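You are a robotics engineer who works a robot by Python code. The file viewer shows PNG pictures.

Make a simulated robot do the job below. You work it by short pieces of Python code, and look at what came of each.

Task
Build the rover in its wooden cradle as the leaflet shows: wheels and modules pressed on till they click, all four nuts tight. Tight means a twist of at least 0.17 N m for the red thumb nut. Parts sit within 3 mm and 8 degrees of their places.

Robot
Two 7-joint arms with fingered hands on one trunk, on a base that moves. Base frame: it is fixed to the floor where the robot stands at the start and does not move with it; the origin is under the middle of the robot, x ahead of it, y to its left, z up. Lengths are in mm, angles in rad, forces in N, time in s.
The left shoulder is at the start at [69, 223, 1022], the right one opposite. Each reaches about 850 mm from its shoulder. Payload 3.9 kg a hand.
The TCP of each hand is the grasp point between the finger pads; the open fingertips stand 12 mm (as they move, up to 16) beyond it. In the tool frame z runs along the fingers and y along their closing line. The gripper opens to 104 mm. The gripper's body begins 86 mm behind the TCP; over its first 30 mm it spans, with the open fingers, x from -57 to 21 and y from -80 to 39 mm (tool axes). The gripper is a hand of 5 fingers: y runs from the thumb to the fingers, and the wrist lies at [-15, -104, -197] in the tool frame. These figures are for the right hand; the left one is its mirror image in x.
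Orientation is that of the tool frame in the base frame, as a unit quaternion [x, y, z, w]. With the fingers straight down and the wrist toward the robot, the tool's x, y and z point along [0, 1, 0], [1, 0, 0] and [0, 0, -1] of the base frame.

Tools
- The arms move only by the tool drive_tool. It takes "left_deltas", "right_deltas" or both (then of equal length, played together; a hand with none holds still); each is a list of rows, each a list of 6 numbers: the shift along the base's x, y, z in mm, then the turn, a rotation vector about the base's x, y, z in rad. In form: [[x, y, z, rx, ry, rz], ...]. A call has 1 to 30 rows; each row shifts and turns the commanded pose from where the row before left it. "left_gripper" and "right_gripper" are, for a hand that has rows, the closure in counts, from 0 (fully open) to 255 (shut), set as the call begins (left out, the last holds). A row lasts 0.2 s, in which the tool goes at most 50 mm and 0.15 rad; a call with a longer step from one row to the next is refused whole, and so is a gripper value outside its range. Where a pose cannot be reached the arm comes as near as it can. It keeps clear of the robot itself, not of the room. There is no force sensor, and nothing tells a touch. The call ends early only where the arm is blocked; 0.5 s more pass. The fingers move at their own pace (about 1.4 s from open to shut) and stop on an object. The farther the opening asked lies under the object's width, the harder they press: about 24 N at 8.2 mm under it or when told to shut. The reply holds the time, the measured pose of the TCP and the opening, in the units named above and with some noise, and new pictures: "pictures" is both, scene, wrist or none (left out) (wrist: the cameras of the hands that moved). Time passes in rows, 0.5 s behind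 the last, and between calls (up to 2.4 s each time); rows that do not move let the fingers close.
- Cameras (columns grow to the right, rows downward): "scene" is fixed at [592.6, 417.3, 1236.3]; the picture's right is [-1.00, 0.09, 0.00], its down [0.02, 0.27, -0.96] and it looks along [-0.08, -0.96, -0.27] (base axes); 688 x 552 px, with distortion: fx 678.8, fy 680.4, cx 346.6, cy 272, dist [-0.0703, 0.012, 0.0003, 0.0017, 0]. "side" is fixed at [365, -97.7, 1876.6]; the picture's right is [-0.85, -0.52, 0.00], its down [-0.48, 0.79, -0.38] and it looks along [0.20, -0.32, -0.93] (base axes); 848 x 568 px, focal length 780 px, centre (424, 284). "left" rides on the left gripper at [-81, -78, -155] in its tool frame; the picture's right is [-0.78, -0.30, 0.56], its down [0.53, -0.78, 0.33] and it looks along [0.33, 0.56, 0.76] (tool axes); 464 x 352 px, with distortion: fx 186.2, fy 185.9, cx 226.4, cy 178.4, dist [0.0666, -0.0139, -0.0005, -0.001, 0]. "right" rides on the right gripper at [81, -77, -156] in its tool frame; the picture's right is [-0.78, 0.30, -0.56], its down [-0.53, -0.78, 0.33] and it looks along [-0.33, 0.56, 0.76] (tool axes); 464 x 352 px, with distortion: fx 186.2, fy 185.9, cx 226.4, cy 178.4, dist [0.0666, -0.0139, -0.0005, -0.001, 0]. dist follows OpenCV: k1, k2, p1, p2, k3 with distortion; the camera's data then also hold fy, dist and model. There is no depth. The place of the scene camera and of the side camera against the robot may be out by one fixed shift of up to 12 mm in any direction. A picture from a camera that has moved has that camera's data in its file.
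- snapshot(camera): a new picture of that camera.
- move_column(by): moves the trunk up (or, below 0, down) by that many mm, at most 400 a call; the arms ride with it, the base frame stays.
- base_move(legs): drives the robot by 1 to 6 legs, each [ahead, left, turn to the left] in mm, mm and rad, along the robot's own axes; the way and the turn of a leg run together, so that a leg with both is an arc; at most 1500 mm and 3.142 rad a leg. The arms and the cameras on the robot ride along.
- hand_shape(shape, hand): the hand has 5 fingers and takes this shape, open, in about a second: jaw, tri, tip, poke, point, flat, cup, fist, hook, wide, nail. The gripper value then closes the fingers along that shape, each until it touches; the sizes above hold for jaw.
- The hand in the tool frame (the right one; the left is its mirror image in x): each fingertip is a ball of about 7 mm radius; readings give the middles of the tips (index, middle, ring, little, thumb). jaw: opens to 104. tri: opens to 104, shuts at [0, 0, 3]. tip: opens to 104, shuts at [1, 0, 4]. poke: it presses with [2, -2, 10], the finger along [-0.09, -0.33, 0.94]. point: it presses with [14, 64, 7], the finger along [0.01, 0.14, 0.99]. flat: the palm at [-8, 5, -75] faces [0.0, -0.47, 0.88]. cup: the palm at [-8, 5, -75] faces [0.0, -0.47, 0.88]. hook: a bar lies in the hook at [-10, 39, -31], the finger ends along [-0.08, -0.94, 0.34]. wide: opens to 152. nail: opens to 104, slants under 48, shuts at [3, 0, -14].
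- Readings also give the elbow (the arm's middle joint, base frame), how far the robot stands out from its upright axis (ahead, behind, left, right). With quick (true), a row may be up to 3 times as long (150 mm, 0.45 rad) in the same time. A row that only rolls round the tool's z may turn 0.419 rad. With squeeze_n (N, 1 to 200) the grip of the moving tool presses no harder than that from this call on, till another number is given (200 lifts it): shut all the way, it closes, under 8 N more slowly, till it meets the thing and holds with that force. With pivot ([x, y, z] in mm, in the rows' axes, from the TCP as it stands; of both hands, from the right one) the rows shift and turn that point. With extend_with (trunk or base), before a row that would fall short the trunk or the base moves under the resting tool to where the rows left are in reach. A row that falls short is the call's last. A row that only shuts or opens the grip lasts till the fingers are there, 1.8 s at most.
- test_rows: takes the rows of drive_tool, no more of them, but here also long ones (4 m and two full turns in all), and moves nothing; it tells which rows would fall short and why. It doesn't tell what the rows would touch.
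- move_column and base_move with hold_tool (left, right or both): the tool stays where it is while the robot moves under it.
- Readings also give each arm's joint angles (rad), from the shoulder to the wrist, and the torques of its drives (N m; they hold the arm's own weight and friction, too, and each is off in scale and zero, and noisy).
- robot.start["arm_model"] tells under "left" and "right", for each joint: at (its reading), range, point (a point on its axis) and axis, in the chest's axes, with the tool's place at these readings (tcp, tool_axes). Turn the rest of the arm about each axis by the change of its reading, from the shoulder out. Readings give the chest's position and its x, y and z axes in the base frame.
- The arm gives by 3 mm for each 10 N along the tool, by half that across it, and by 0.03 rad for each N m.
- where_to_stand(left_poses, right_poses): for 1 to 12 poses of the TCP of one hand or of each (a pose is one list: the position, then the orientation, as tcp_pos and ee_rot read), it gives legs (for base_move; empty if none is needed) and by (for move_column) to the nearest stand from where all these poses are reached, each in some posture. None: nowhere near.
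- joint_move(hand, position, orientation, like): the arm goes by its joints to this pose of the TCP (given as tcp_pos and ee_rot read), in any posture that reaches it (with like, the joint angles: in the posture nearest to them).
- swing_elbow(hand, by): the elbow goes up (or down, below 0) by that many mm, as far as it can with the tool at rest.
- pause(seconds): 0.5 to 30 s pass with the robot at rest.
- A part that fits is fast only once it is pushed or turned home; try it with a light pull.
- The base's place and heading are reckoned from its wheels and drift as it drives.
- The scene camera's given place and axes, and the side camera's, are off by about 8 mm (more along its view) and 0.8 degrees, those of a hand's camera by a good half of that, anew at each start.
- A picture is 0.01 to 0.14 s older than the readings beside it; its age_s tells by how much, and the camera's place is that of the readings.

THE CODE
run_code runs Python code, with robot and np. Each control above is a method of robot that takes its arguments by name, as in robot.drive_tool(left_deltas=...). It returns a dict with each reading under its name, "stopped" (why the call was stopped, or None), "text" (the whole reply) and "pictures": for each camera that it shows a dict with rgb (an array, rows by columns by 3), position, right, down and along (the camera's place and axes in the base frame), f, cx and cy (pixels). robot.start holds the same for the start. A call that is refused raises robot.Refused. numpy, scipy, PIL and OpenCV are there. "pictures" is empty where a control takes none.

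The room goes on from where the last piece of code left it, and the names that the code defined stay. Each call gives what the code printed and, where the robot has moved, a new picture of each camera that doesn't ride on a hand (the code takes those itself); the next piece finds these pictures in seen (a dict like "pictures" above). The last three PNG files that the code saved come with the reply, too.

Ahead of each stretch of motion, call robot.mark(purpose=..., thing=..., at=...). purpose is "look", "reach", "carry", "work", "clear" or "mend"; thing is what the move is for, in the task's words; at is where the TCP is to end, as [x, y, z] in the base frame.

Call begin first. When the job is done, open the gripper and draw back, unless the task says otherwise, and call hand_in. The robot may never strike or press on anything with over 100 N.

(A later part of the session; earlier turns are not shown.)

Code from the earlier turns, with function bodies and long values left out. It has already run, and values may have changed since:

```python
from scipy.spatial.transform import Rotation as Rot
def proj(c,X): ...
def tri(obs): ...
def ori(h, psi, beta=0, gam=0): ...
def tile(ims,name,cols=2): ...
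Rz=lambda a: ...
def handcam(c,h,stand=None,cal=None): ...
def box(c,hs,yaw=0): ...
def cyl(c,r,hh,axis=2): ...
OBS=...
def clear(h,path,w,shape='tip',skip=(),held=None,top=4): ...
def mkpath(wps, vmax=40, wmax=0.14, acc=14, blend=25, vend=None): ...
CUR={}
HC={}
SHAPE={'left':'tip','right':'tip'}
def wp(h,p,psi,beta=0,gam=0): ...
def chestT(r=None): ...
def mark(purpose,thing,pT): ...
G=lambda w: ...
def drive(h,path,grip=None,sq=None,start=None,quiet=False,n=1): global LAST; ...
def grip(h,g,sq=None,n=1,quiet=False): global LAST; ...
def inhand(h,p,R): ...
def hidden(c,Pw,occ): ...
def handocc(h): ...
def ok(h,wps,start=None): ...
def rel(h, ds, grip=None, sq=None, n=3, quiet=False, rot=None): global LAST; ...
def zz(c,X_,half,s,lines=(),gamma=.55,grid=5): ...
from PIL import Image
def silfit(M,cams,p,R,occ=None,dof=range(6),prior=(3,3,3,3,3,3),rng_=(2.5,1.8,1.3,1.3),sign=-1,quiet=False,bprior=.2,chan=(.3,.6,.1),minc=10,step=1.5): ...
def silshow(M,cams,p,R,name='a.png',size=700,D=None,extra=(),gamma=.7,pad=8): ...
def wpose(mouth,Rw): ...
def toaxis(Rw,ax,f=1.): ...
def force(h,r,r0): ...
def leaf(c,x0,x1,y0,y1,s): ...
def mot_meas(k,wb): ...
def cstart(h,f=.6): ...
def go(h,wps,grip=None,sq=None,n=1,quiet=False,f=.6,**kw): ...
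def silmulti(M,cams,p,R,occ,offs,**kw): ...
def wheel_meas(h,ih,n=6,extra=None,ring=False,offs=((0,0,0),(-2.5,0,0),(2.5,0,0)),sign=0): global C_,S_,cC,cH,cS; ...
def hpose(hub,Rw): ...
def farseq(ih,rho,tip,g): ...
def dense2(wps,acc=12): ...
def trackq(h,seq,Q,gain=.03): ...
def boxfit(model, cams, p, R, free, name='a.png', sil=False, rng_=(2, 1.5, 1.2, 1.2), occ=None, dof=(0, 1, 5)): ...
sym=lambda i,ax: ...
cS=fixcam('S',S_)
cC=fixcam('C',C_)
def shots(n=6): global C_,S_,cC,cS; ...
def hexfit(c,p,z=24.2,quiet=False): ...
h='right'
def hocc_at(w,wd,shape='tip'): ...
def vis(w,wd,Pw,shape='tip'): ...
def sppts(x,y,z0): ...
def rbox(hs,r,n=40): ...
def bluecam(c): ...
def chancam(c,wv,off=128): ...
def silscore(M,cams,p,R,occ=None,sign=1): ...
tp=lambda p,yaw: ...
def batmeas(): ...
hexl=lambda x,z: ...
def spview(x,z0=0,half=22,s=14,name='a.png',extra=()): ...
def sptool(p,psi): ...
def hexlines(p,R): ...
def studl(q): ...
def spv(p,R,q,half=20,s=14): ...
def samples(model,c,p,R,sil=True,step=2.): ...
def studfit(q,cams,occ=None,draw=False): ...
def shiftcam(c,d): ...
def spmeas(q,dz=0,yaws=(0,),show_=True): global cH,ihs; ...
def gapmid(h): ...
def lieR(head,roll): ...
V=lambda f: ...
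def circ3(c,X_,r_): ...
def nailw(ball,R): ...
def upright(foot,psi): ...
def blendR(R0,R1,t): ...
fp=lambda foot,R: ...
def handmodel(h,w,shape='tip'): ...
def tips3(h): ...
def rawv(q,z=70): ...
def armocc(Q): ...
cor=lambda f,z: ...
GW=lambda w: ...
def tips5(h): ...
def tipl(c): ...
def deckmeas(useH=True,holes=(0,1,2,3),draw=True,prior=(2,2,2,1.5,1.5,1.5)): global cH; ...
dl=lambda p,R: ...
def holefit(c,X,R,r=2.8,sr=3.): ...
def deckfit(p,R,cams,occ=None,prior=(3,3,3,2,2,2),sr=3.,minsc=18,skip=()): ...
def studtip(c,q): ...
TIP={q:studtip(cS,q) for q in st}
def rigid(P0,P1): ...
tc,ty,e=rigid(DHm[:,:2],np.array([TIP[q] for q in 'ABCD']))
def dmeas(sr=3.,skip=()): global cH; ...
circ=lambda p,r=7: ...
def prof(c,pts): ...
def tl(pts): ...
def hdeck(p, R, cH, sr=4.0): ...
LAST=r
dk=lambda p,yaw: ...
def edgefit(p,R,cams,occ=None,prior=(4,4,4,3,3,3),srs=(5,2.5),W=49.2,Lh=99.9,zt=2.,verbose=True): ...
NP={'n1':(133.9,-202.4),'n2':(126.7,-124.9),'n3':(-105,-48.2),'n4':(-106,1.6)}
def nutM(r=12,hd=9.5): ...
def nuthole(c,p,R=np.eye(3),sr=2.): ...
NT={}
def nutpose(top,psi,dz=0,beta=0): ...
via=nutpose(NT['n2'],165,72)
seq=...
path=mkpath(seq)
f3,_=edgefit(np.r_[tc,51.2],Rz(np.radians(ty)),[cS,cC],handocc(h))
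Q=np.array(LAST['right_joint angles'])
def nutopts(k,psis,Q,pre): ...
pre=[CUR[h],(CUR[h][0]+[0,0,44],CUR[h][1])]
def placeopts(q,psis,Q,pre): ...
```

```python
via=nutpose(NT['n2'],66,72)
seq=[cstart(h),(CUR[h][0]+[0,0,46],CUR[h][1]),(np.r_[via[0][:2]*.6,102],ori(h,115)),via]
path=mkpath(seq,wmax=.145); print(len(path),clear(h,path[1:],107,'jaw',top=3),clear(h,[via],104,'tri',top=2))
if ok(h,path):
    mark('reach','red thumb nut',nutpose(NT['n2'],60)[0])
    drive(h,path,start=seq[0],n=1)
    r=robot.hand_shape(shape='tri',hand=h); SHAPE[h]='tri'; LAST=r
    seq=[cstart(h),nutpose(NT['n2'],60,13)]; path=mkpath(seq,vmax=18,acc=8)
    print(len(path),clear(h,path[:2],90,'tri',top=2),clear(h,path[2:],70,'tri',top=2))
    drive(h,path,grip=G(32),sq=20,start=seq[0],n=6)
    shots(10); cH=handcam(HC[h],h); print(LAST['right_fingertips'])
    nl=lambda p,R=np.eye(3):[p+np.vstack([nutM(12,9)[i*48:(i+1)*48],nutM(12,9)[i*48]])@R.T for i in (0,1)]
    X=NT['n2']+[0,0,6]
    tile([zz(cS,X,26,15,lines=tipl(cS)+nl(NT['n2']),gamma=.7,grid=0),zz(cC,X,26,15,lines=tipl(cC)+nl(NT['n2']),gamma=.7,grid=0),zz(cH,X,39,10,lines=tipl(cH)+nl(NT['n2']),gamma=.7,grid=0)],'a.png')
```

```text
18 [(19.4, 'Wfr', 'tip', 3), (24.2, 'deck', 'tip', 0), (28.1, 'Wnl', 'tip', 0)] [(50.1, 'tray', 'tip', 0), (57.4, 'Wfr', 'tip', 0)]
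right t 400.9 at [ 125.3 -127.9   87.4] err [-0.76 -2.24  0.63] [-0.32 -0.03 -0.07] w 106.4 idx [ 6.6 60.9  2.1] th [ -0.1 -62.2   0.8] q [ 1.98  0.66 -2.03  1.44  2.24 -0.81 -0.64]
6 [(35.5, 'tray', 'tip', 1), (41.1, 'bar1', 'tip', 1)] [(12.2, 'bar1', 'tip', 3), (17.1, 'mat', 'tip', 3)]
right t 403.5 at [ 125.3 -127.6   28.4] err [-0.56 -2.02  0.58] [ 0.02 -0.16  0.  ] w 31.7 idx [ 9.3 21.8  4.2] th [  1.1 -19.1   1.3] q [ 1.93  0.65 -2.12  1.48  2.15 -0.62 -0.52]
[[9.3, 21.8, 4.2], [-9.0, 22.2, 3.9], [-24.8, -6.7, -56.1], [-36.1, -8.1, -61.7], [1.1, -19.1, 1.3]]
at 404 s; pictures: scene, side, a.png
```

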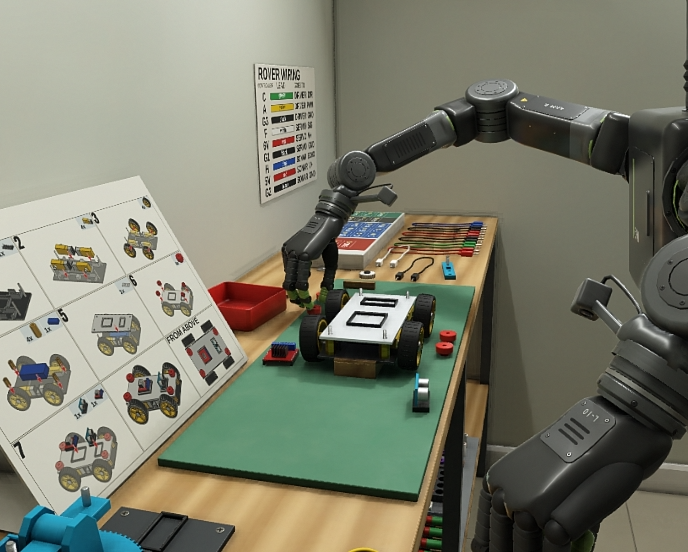

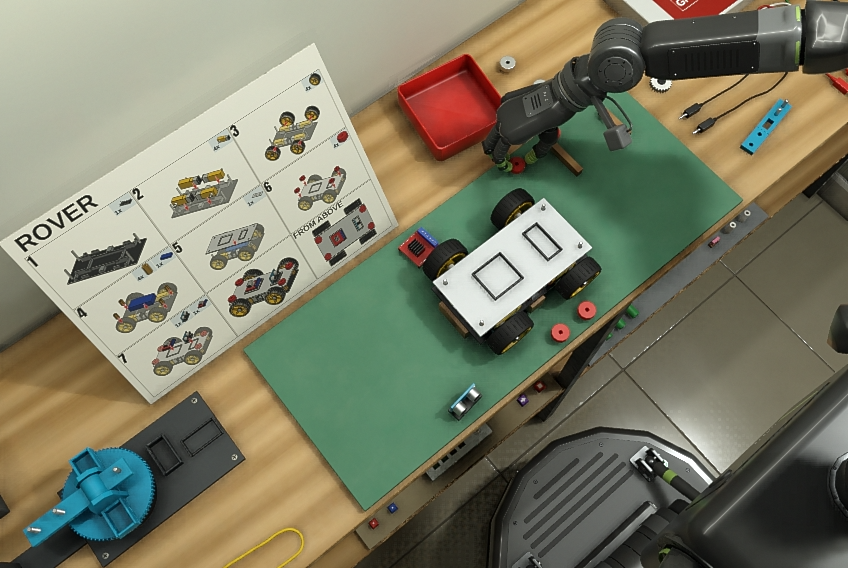

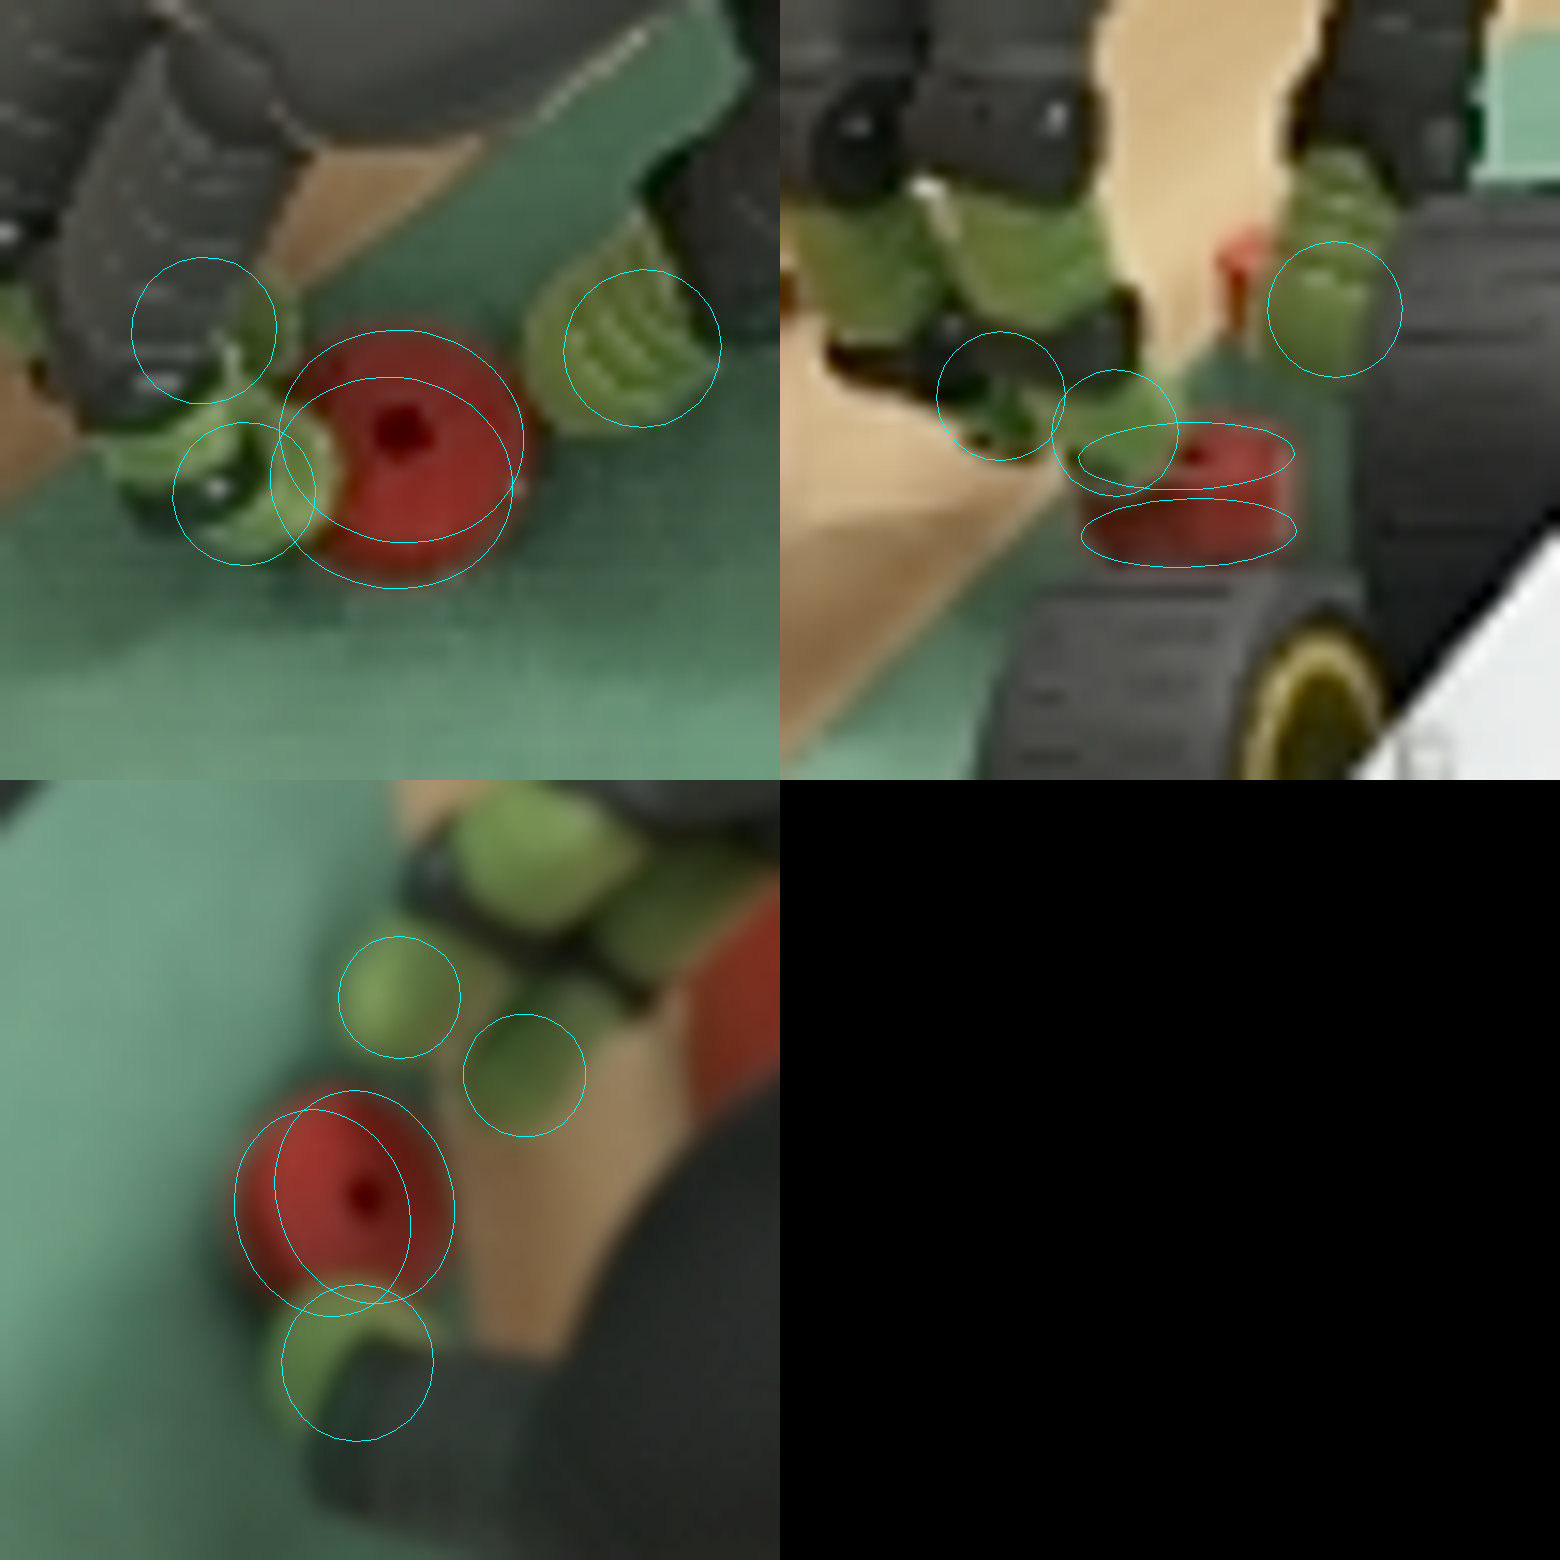

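```python
R_=CUR[h][1]; d=(NT['n2']-CUR[h][0]-R_@[-.2,1.3,0])*[1,1,0]; dz=14.9-CUR[h][0][2]
rel(h,[d*.7+[0,0,-1],d*.3+[0,0,-4],(0,0,-5),(0,0,dz+10)],grip=G(37),sq=20,n=2); print(LAST['right_fingertips'])
grip(h,255,6,n=4); print(LAST['right_fingertips'])
shots(8); cH=handcam(HC[h],h)
o=[(c,nuthole(c,NT['n2'])) for c in (cS,cC,cH)]; print([((a[0]-proj(c,NT['n2'])[0]).round(1),int(a[1])) for c,a in o])
X=NT['n2']
tile([zz(cS,X,26,15,lines=tipl(cS)+nl(X),gamma=.7,grid=0),zz(cC,X,26,15,lines=tipl(cC)+nl(X),gamma=.7,grid=0),zz(cH,X,39,10,lines=tipl(cH)+nl(X),gamma=.7,grid=0)],'a.png')
print('nut in tool',inhand(h,X,np.eye(3))[0].round(1))
```

```text
right t 404.9 at [ 125.  -124.6   14.2] err [-1.51 -0.95 -0.13] [ 0.02 -0.07 -0.03] w 35.2 idx [ 8.8 26.6  4.2] th [ -0.4 -26.2   2.4] q [ 1.9   0.65 -2.12  1.48  2.14 -0.6  -0.52]
[[8.8, 26.6, 4.2], [-8.9, 25.2, 4.0], [-25.1, -7.0, -55.2], [-36.6, -7.8, -62.8], [-0.4, -26.2, 2.4]]
right t 406.2 at [ 124.8 -124.3   14.3] err [-1.63 -0.68 -0.05] [ 0.01 -0.06 -0.03] w 17.6 idx [ 9.  11.8  4.1] th [  0.3 -20.2   3.4] q [ 1.9   0.65 -2.12  1.48  2.14 -0.6  -0.52]
[[9.0, 11.8, 4.1], [-9.1, 18.1, 4.5], [-25.1, -7.0, -55.2], [-36.6, -7.8, -62.8], [0.3, -20.2, 3.4]]
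[(array([ 1.7, -0.7]), 23), (array([-0.6,  2. ]), 19), (array([-1.3,  1.7]), 15)]
nut in tool [-1.8  0.7 -0.8]
at 406 s; pictures: scene, side, a.png
```

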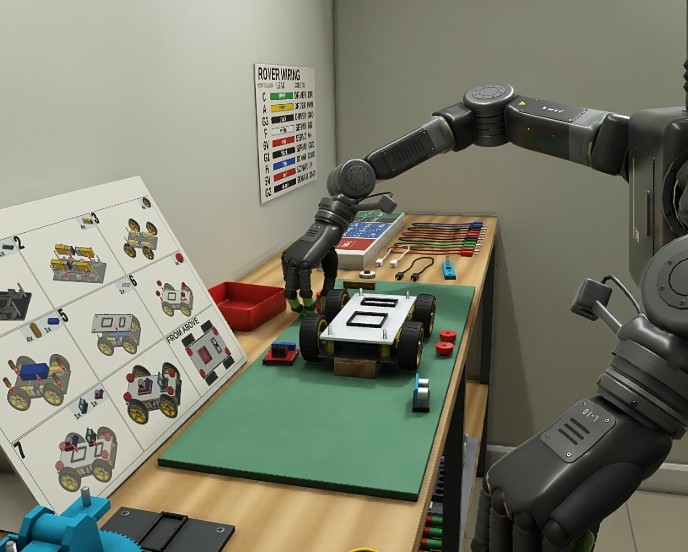

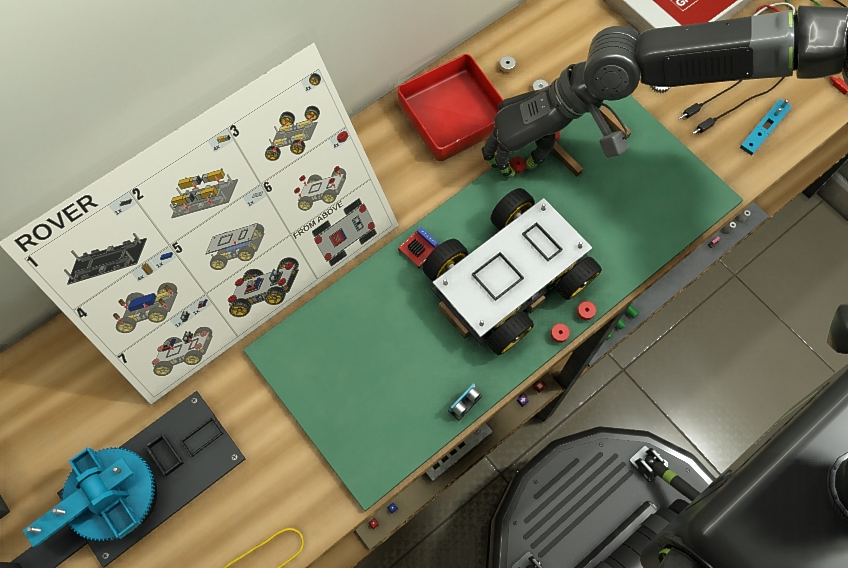

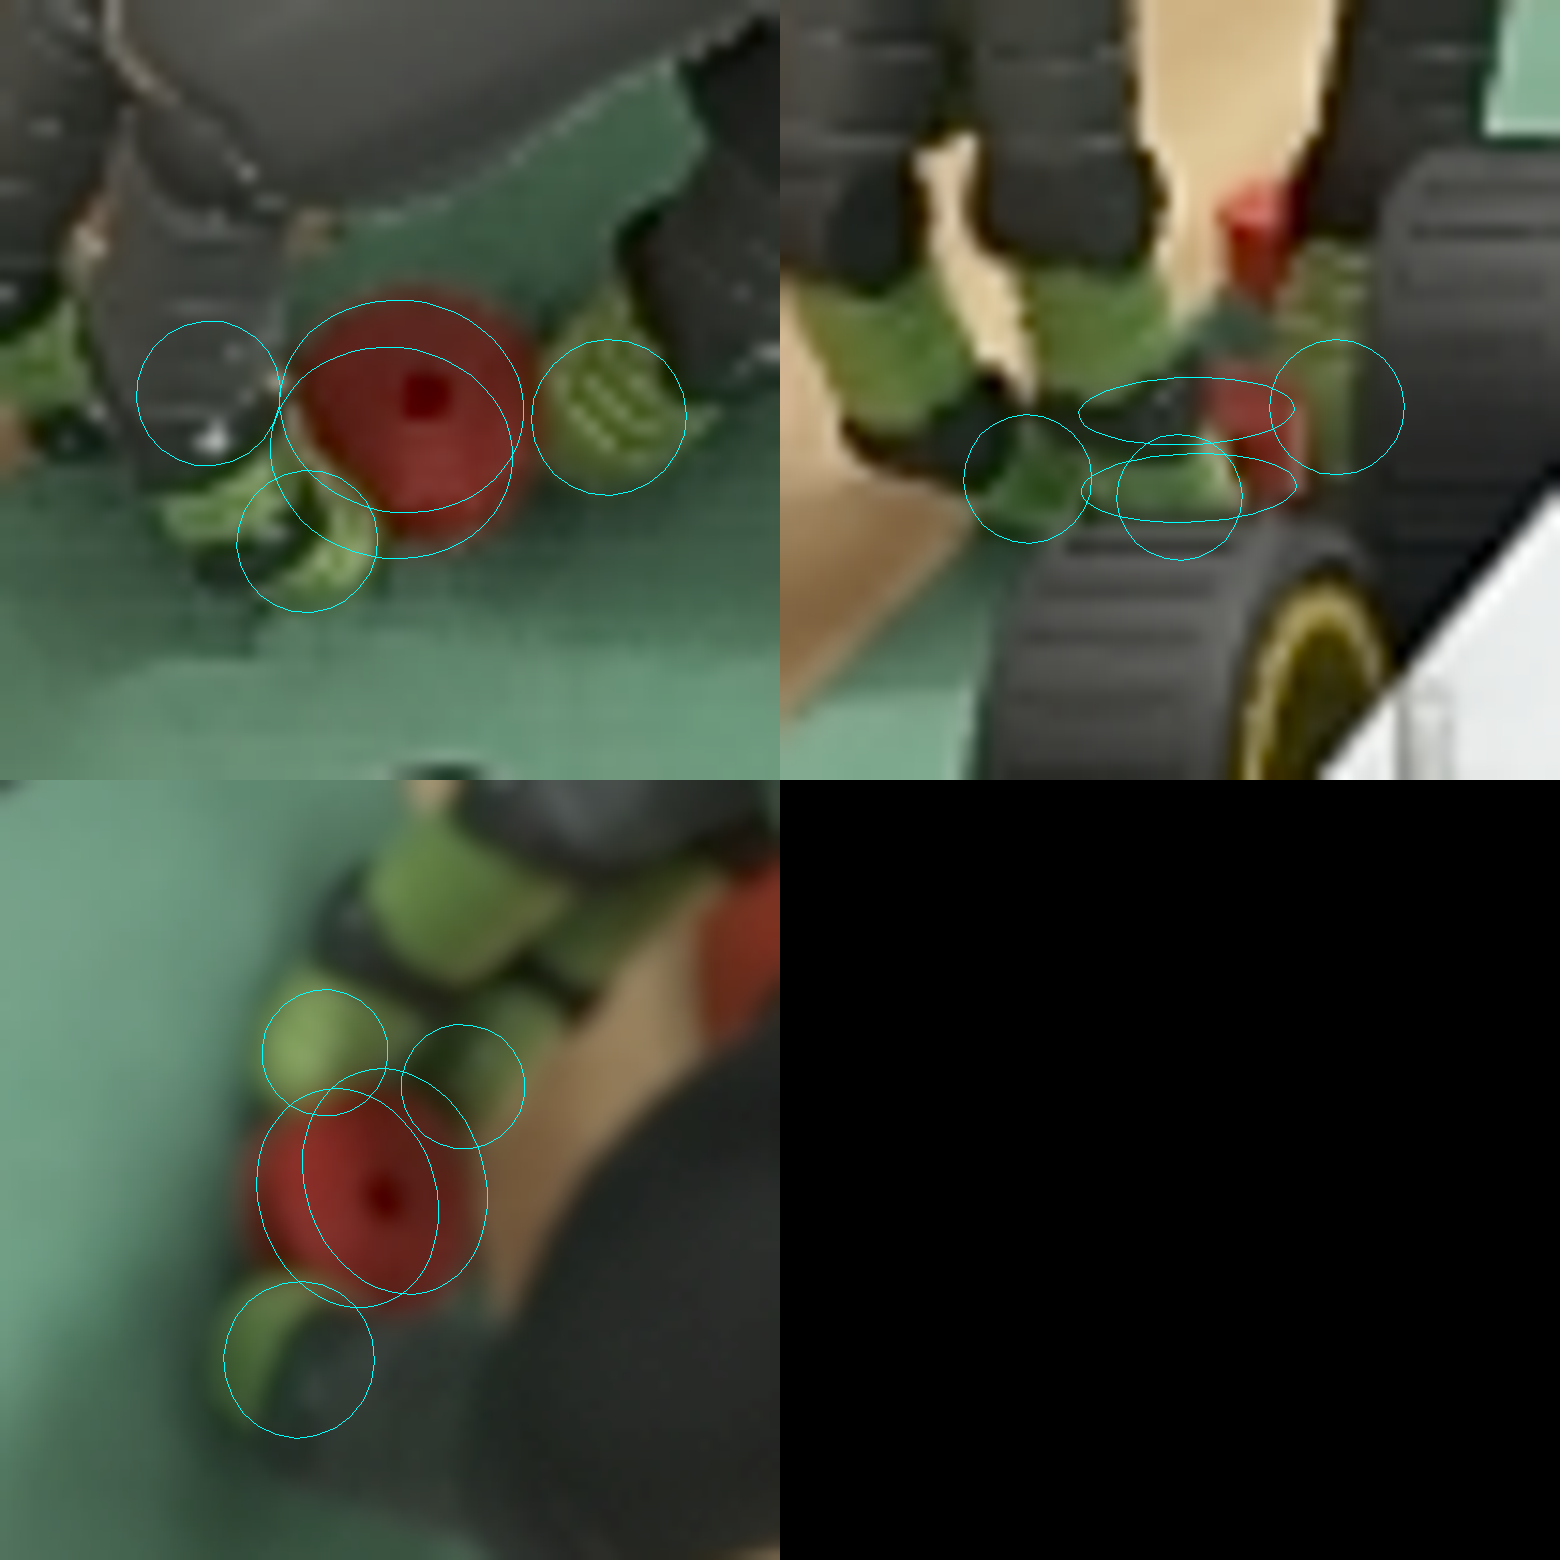

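```python
shots(12)
def stl(q,z0=53,z1=64.2): 
    t=np.linspace(0,6.29,17); return [np.array([[TIP[q][0]+2*np.cos(a),TIP[q][1]+2*np.sin(a),z] for a in t]) for z in (z0,z1-1.2)]+[np.array([[*TIP[q],z0],[*TIP[q],z1]])]
tile([Image.fromarray(np.hstack([np.array(zz(c,np.r_[TIP[q],59],10,20,lines=l,gamma=1.3,grid=0)) for l in ([],stl(q))])) for q in 'ABCD' for c in (cS,cC)],'a.png')
print(TIP)
```

```text
{'A': array([36.54, 88.53]), 'B': array([-37.77,  88.06]), 'C': array([ 36.91, -87.55]), 'D': array([-37.08, -87.87])}
at 406 s; pictures: a.png
```

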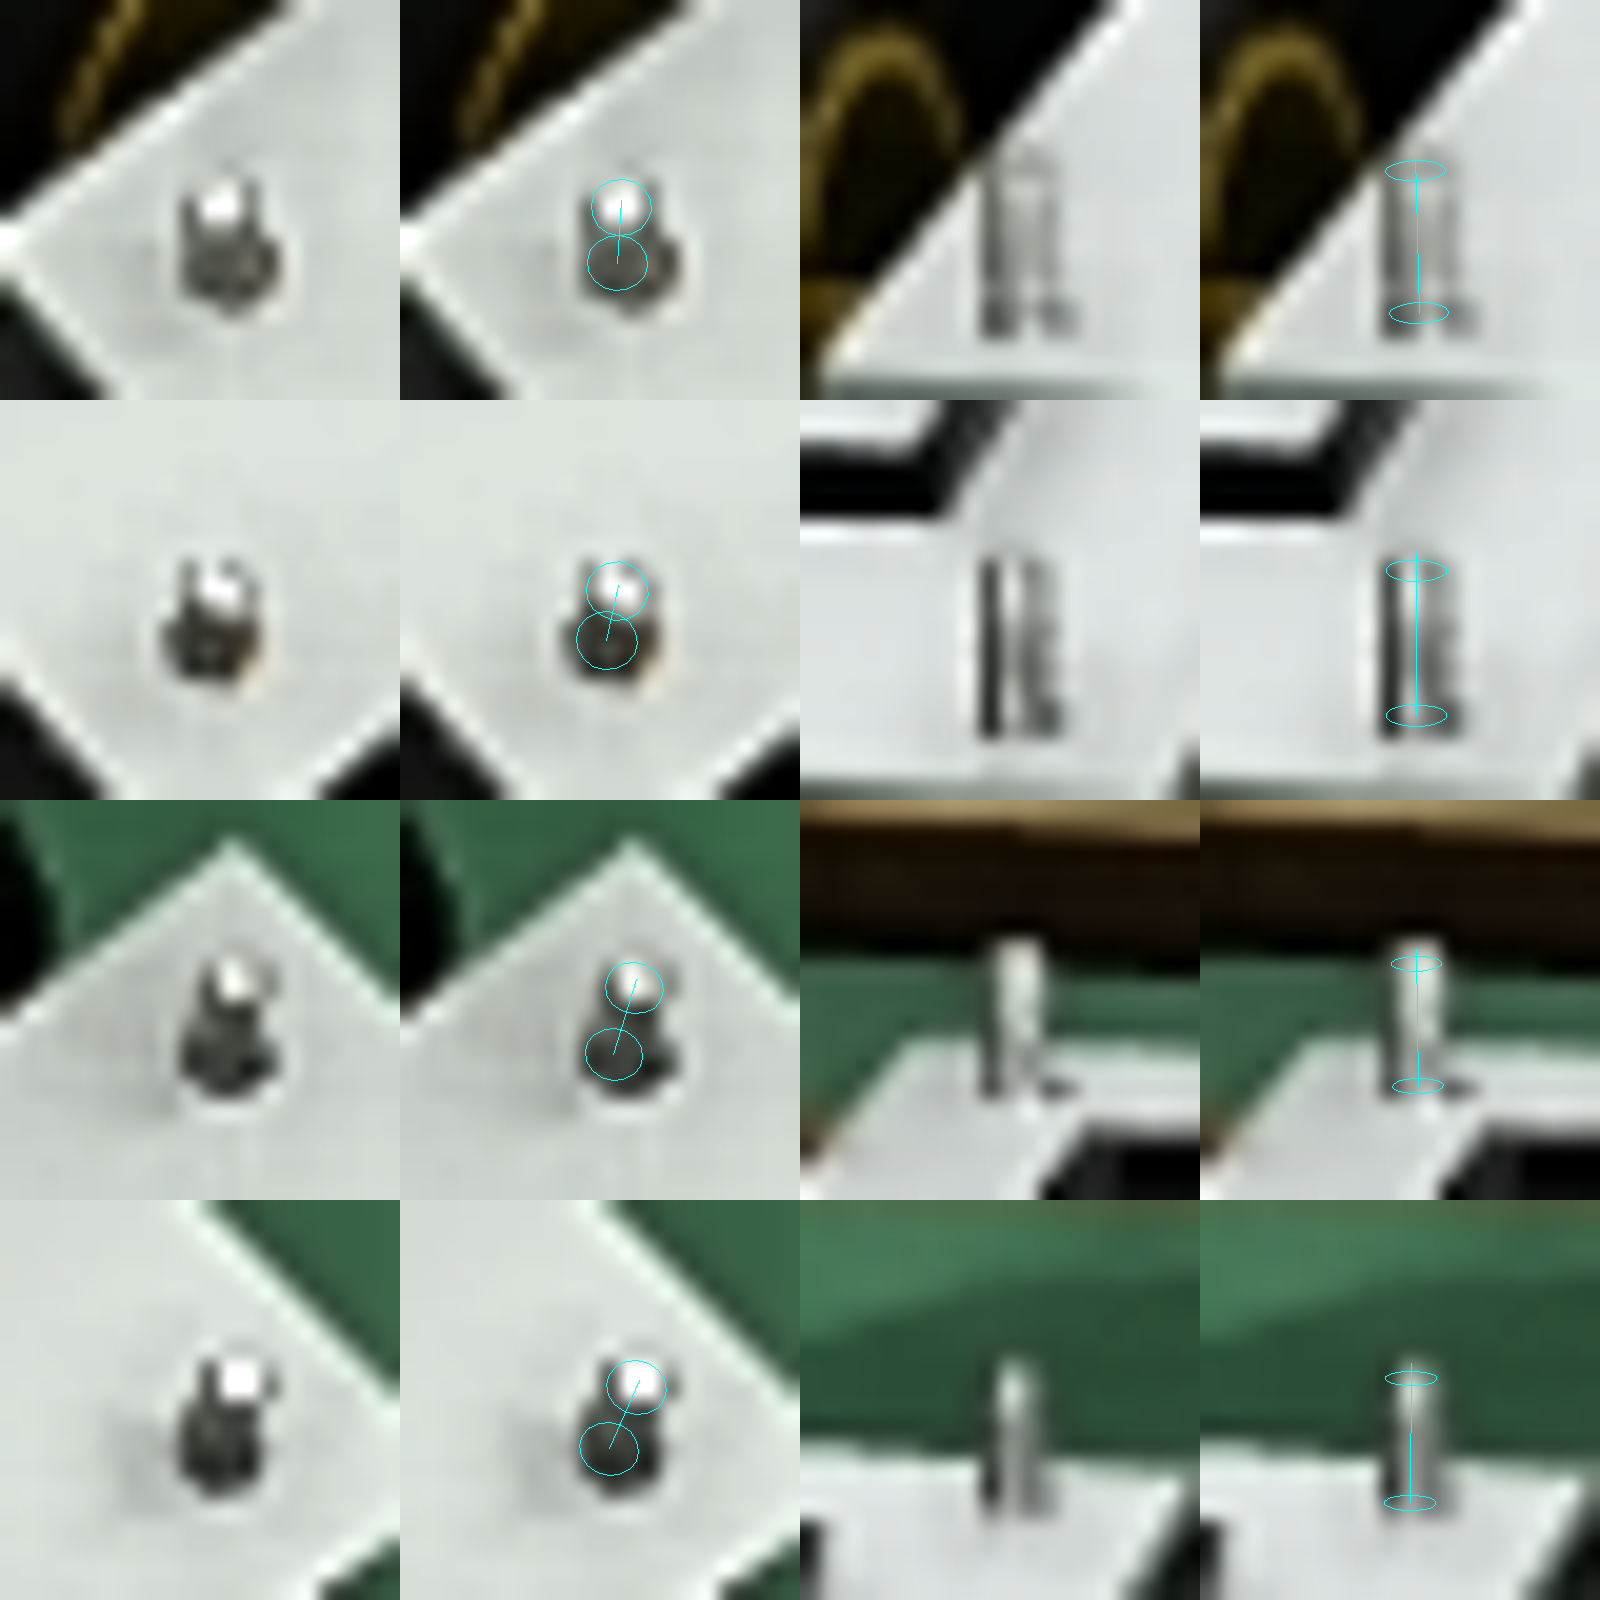

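```python
ihn=(np.array([-1.8,-1.6,-.8]),CUR[h][1].T)
def nk(top,psi):
    R=ori(h,psi); return np.array(top,float)-R@ihn[0],R
heldn=lambda:np.array([[*(ihn[0]+[0,0,4.5]),12.5],[*(ihn[0]+[0,0,10]),6]])
q='C'; top=np.r_[TIP[q],82.7]
mark('carry','red thumb nut',nk(top-[0,0,6],38)[0])
seq=[cstart(h),(CUR[h][0]+[0,0,45],CUR[h][1]),nk((108,-117,96),52),nk(top+[4,-2,14],39),nk(top,38)]
path=mkpath(seq); print(len(path),clear(h,path[1:],20,'tri',skip=('n2','mat','table'),held=heldn()))
if ok(h,path):
    drive(h,path,start=seq[0],n=6); print(LAST['right_fingertips'])
    shots(10); cH=handcam(HC[h],h); X=CUR[h][0]+CUR[h][1]@ihn[0]; print(X.round(2))
    o=[(c,nuthole(c,X,sr=3)) for c in (cS,cC,cH)]; print([((a[0]-proj(c,X)[0]).round(1),int(a[1])) for c,a in o])
    tile([zz(cS,X-[0,0,6],22,18,lines=nl(X)+stl(q),gamma=.7,grid=0),zz(cC,X-[0,0,8],22,18,lines=nl(X)+stl(q),gamma=.7,grid=0),zz(cH,X,33,12,lines=nl(X)+stl(q),gamma=.7,grid=0)],'a.png')
```

```text
7 [(1.2, 'studC', 'held', 5), (6.9, 'Wfr', 'tip', 5), (12.5, 'deck', 'held', 5), (16.5, 'sp1', 'held', 5)]
right t 408.8 at [ 37.5 -87.7  81.2] err [ 0.47 -2.58 -0.68] [0.05 0.06 0.18] w 15.6 idx [ 7.9 13.   4.2] th [  0.3 -16.8   3.5] q [ 2.2   0.69 -2.18  2.    1.4  -0.65  0.77]
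[[7.9, 13.0, 4.2], [-8.0, 16.5, 3.3], [-25.1, -4.8, -64.0], [-36.3, -6.1, -68.5], [0.3, -16.8, 3.5]]
[ 37.39 -90.14  82.02]
[(array([-0.9,  0. ]), 39), (array([-1.1,  0.4]), 47), (array([ 0.2, -1.3]), 25)]
at 409 s; pictures: scene, side, a.png
```

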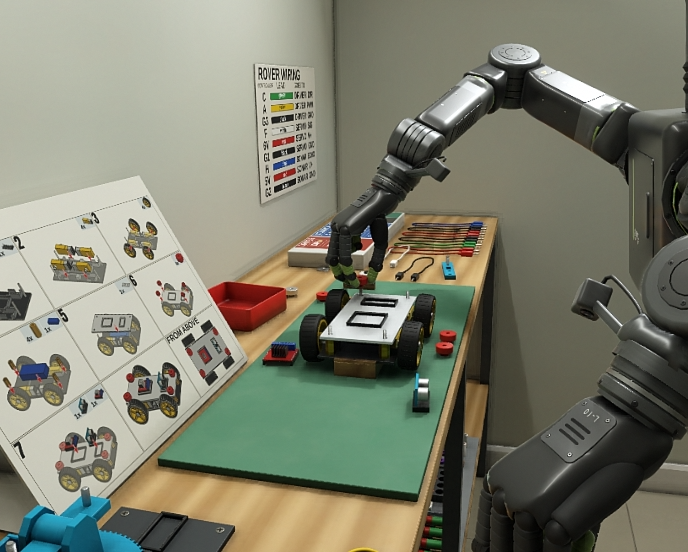

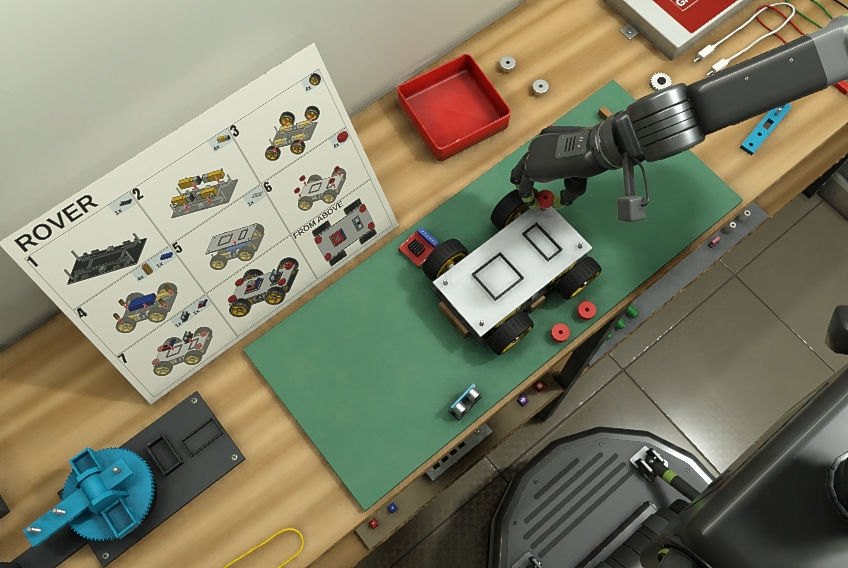

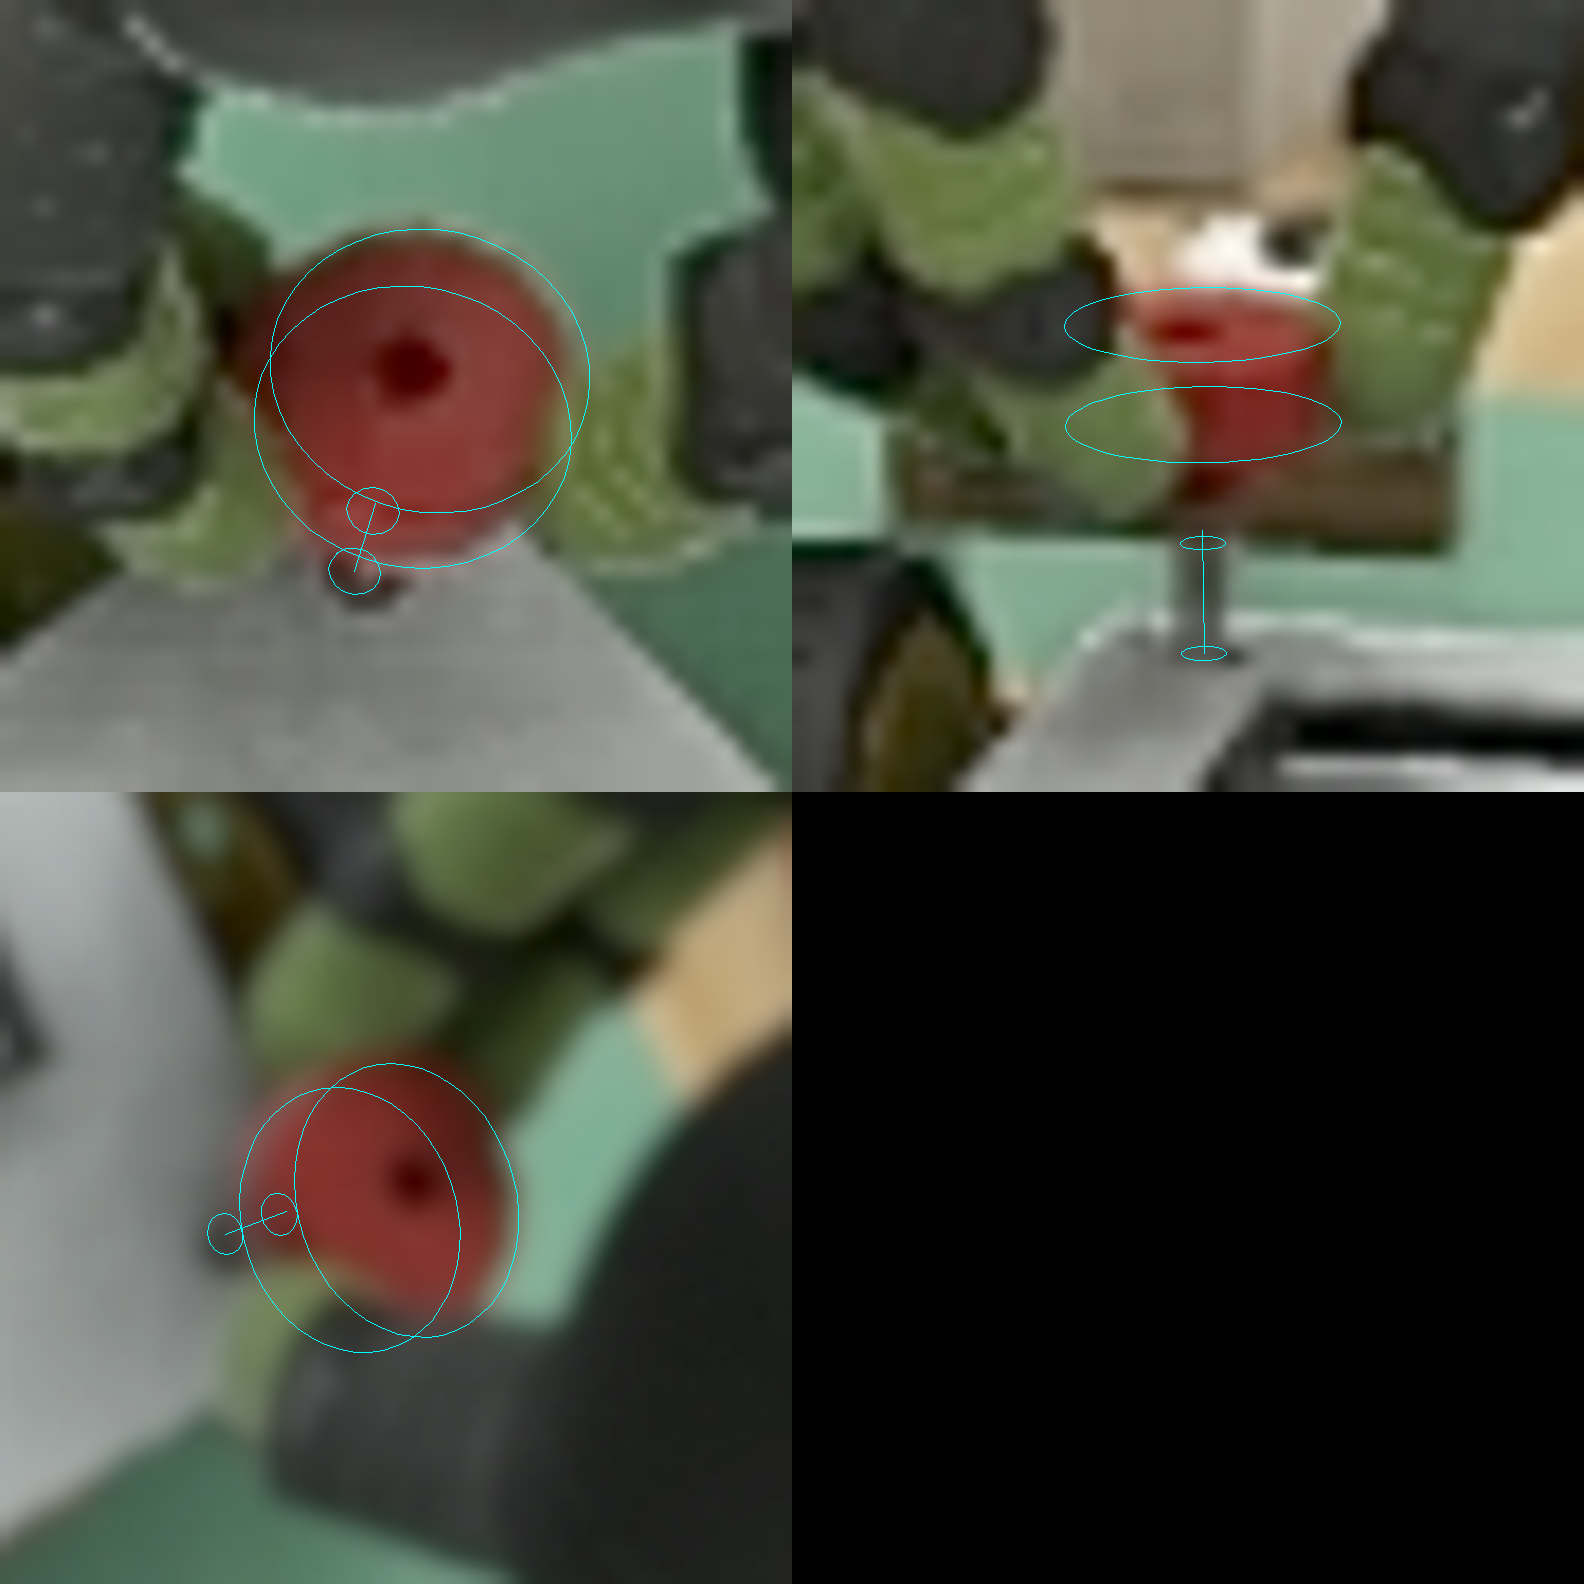

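```python
def nl(p,R=np.eye(3)):
    t=np.linspace(0,2*np.pi,41); return [p+np.c_[r*np.cos(t),r*np.sin(t),np.full(41,z)]@R.T for r,z in ((12,0),(12,-9),(5.5,-15),(2.3,0))]
def nutmeas(X,q=None,sr=3,show=True,hand=True,R=np.eye(3)):
    o=[(c,nuthole(c,X,sr=sr)) for c in (cS,cC)]; Xn,res_=tri([(c,a[0]) for c,a in o])
    print('nut',Xn.round(2),res_,[int(a[1]) for c,a in o],'' if q is None else ('off',(Xn[:2]-TIP[q]).round(2)))
    if show:
        L=nl(Xn,R)+(stl(q) if q else [])
        tile([zz(cS,Xn-[0,0,6],17,23,lines=L,gamma=.7,grid=0),zz(cC,Xn-[0,0,10],17,23,lines=L,gamma=.6,grid=0),zz(cC,Xn-[0,0,10],17,23,gamma=.6,grid=0)]+([zz(cH,Xn,26,15,lines=nl(Xn,R),gamma=.7,grid=0)] if hand else []),'a.png')
    return Xn
Xn=nutmeas(X,q); print(inhand(h,Xn,np.eye(3))[0].round(1))
```

```text
nut [ 38.65 -89.35  81.48] [[-0.2, -0.1], [0.2, 0.0]] [39, 47] ('off', array([ 1.74, -1.8 ]))
[-2.  -0.1 -0.3]
at 409 s; pictures: a.png
```

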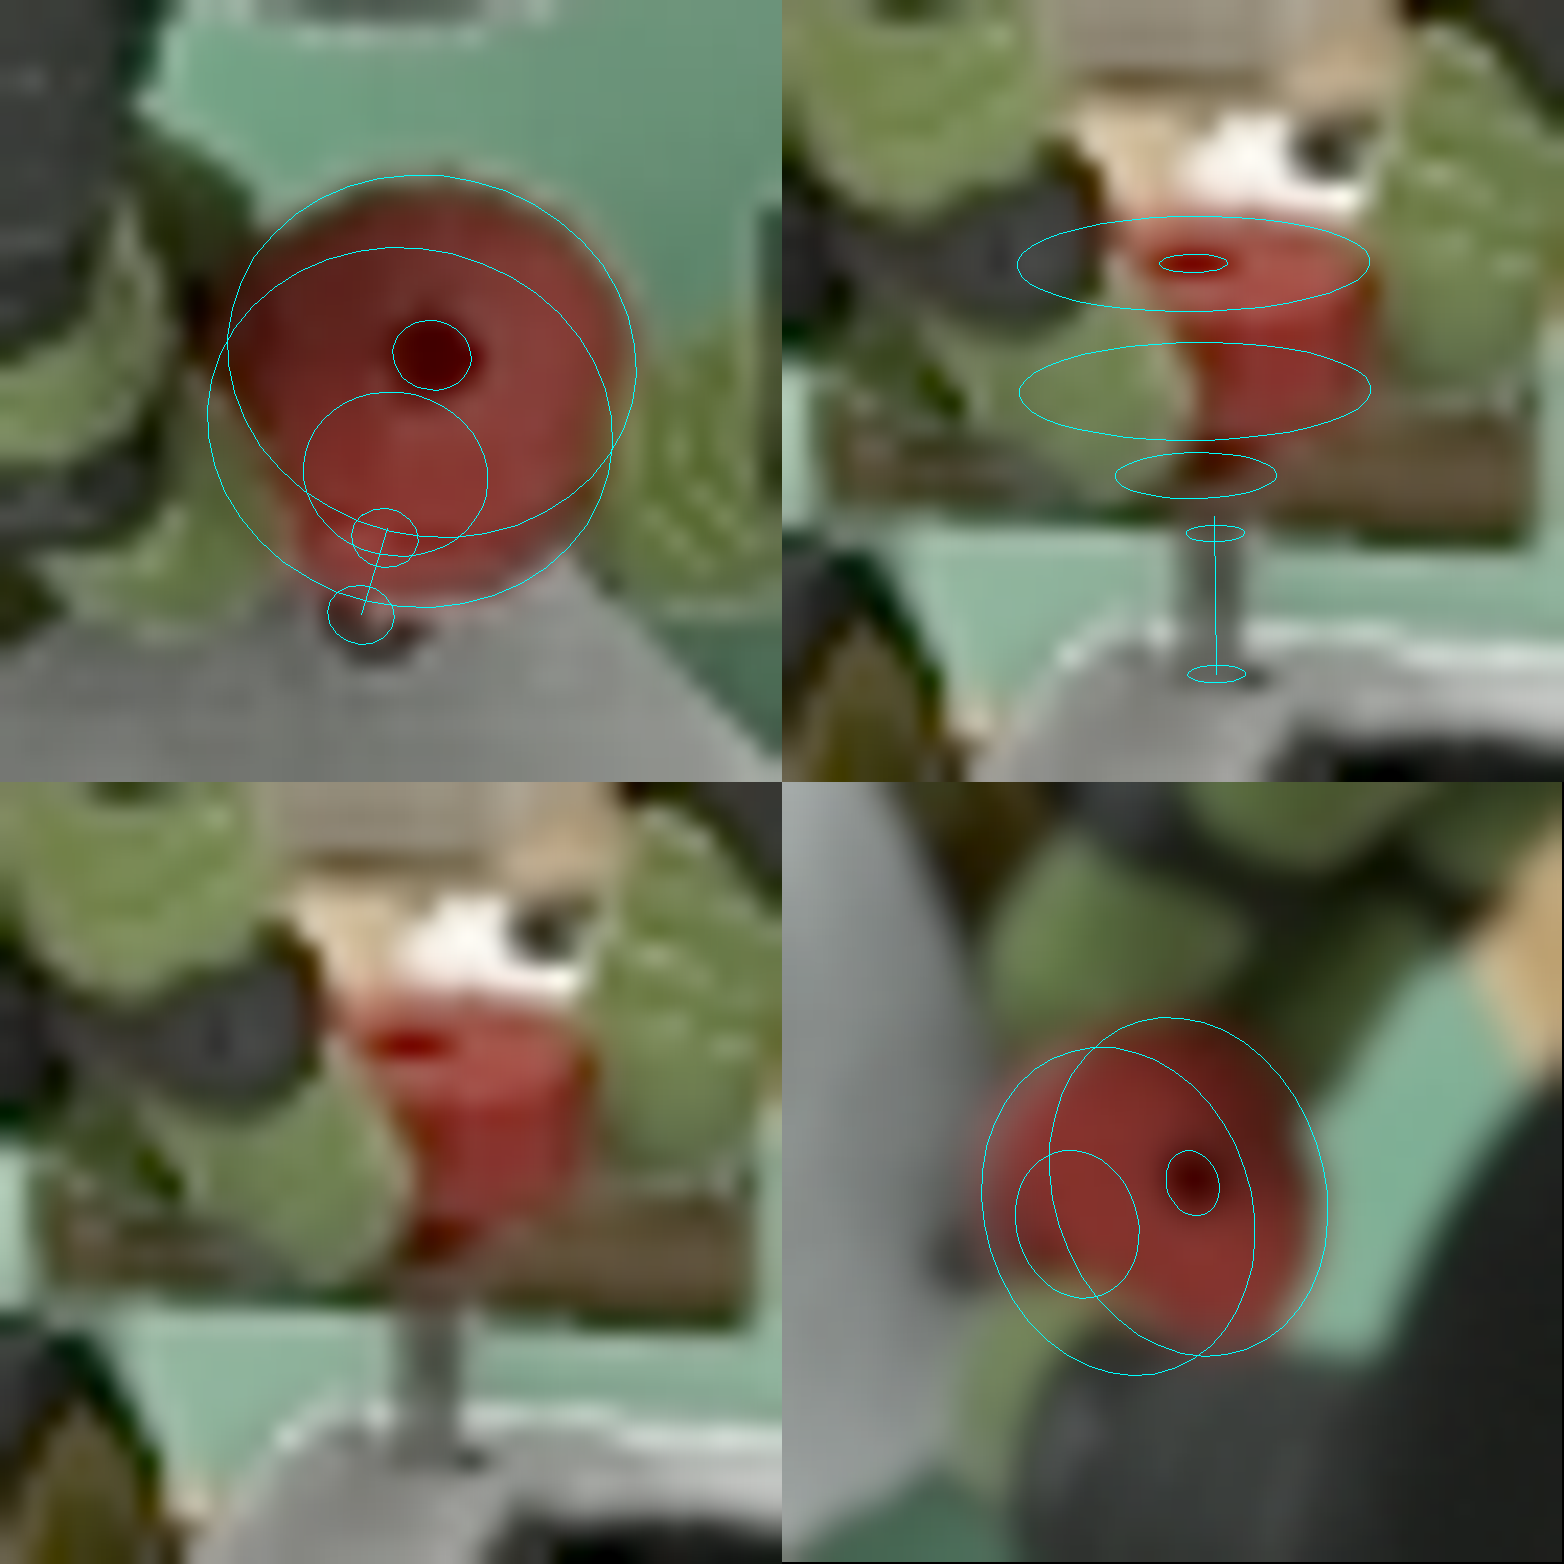

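```python
Rfree=LAST
rel(h,[(-1.5,1.6,-.2),(0,0,-1.3),(0,0,-2.2)],n=4); print(LAST['right_fingertips'],force(h,LAST,Rfree))
shots(10); cH=handcam(HC[h],h); Xn=nutmeas(np.r_[TIP[q],78],q); print(inhand(h,Xn,np.eye(3))[0].round(1))
```

```text
right t 409.8 at [ 35.4 -85.3  77.2] err [-0.15 -1.76 -0.97] [0.04 0.05 0.09] w 15.6 idx [ 7.9 13.   4.2] th [  0.3 -16.8   3.5] q [ 2.19  0.69 -2.18  2.01  1.37 -0.65  0.79]
[[7.9, 13.0, 4.2], [-8.0, 16.5, 3.3], [-25.1, -4.8, -64.0], [-36.3, -6.1, -68.5], [0.3, -16.8, 3.5]] (array([-0.5, -1. ,  1.1]), array([-0.22,  0.7 , -0.05, -0.03,  0.06,  0.13, -0.07]))
nut [ 37.11 -87.4   77.21] [[0.0, 0.0], [-0.0, -0.0]] [22, 36] ('off', array([0.21, 0.16]))
[-2.7  0.1  0. ]
at 410 s; pictures: scene, side, a.png
```

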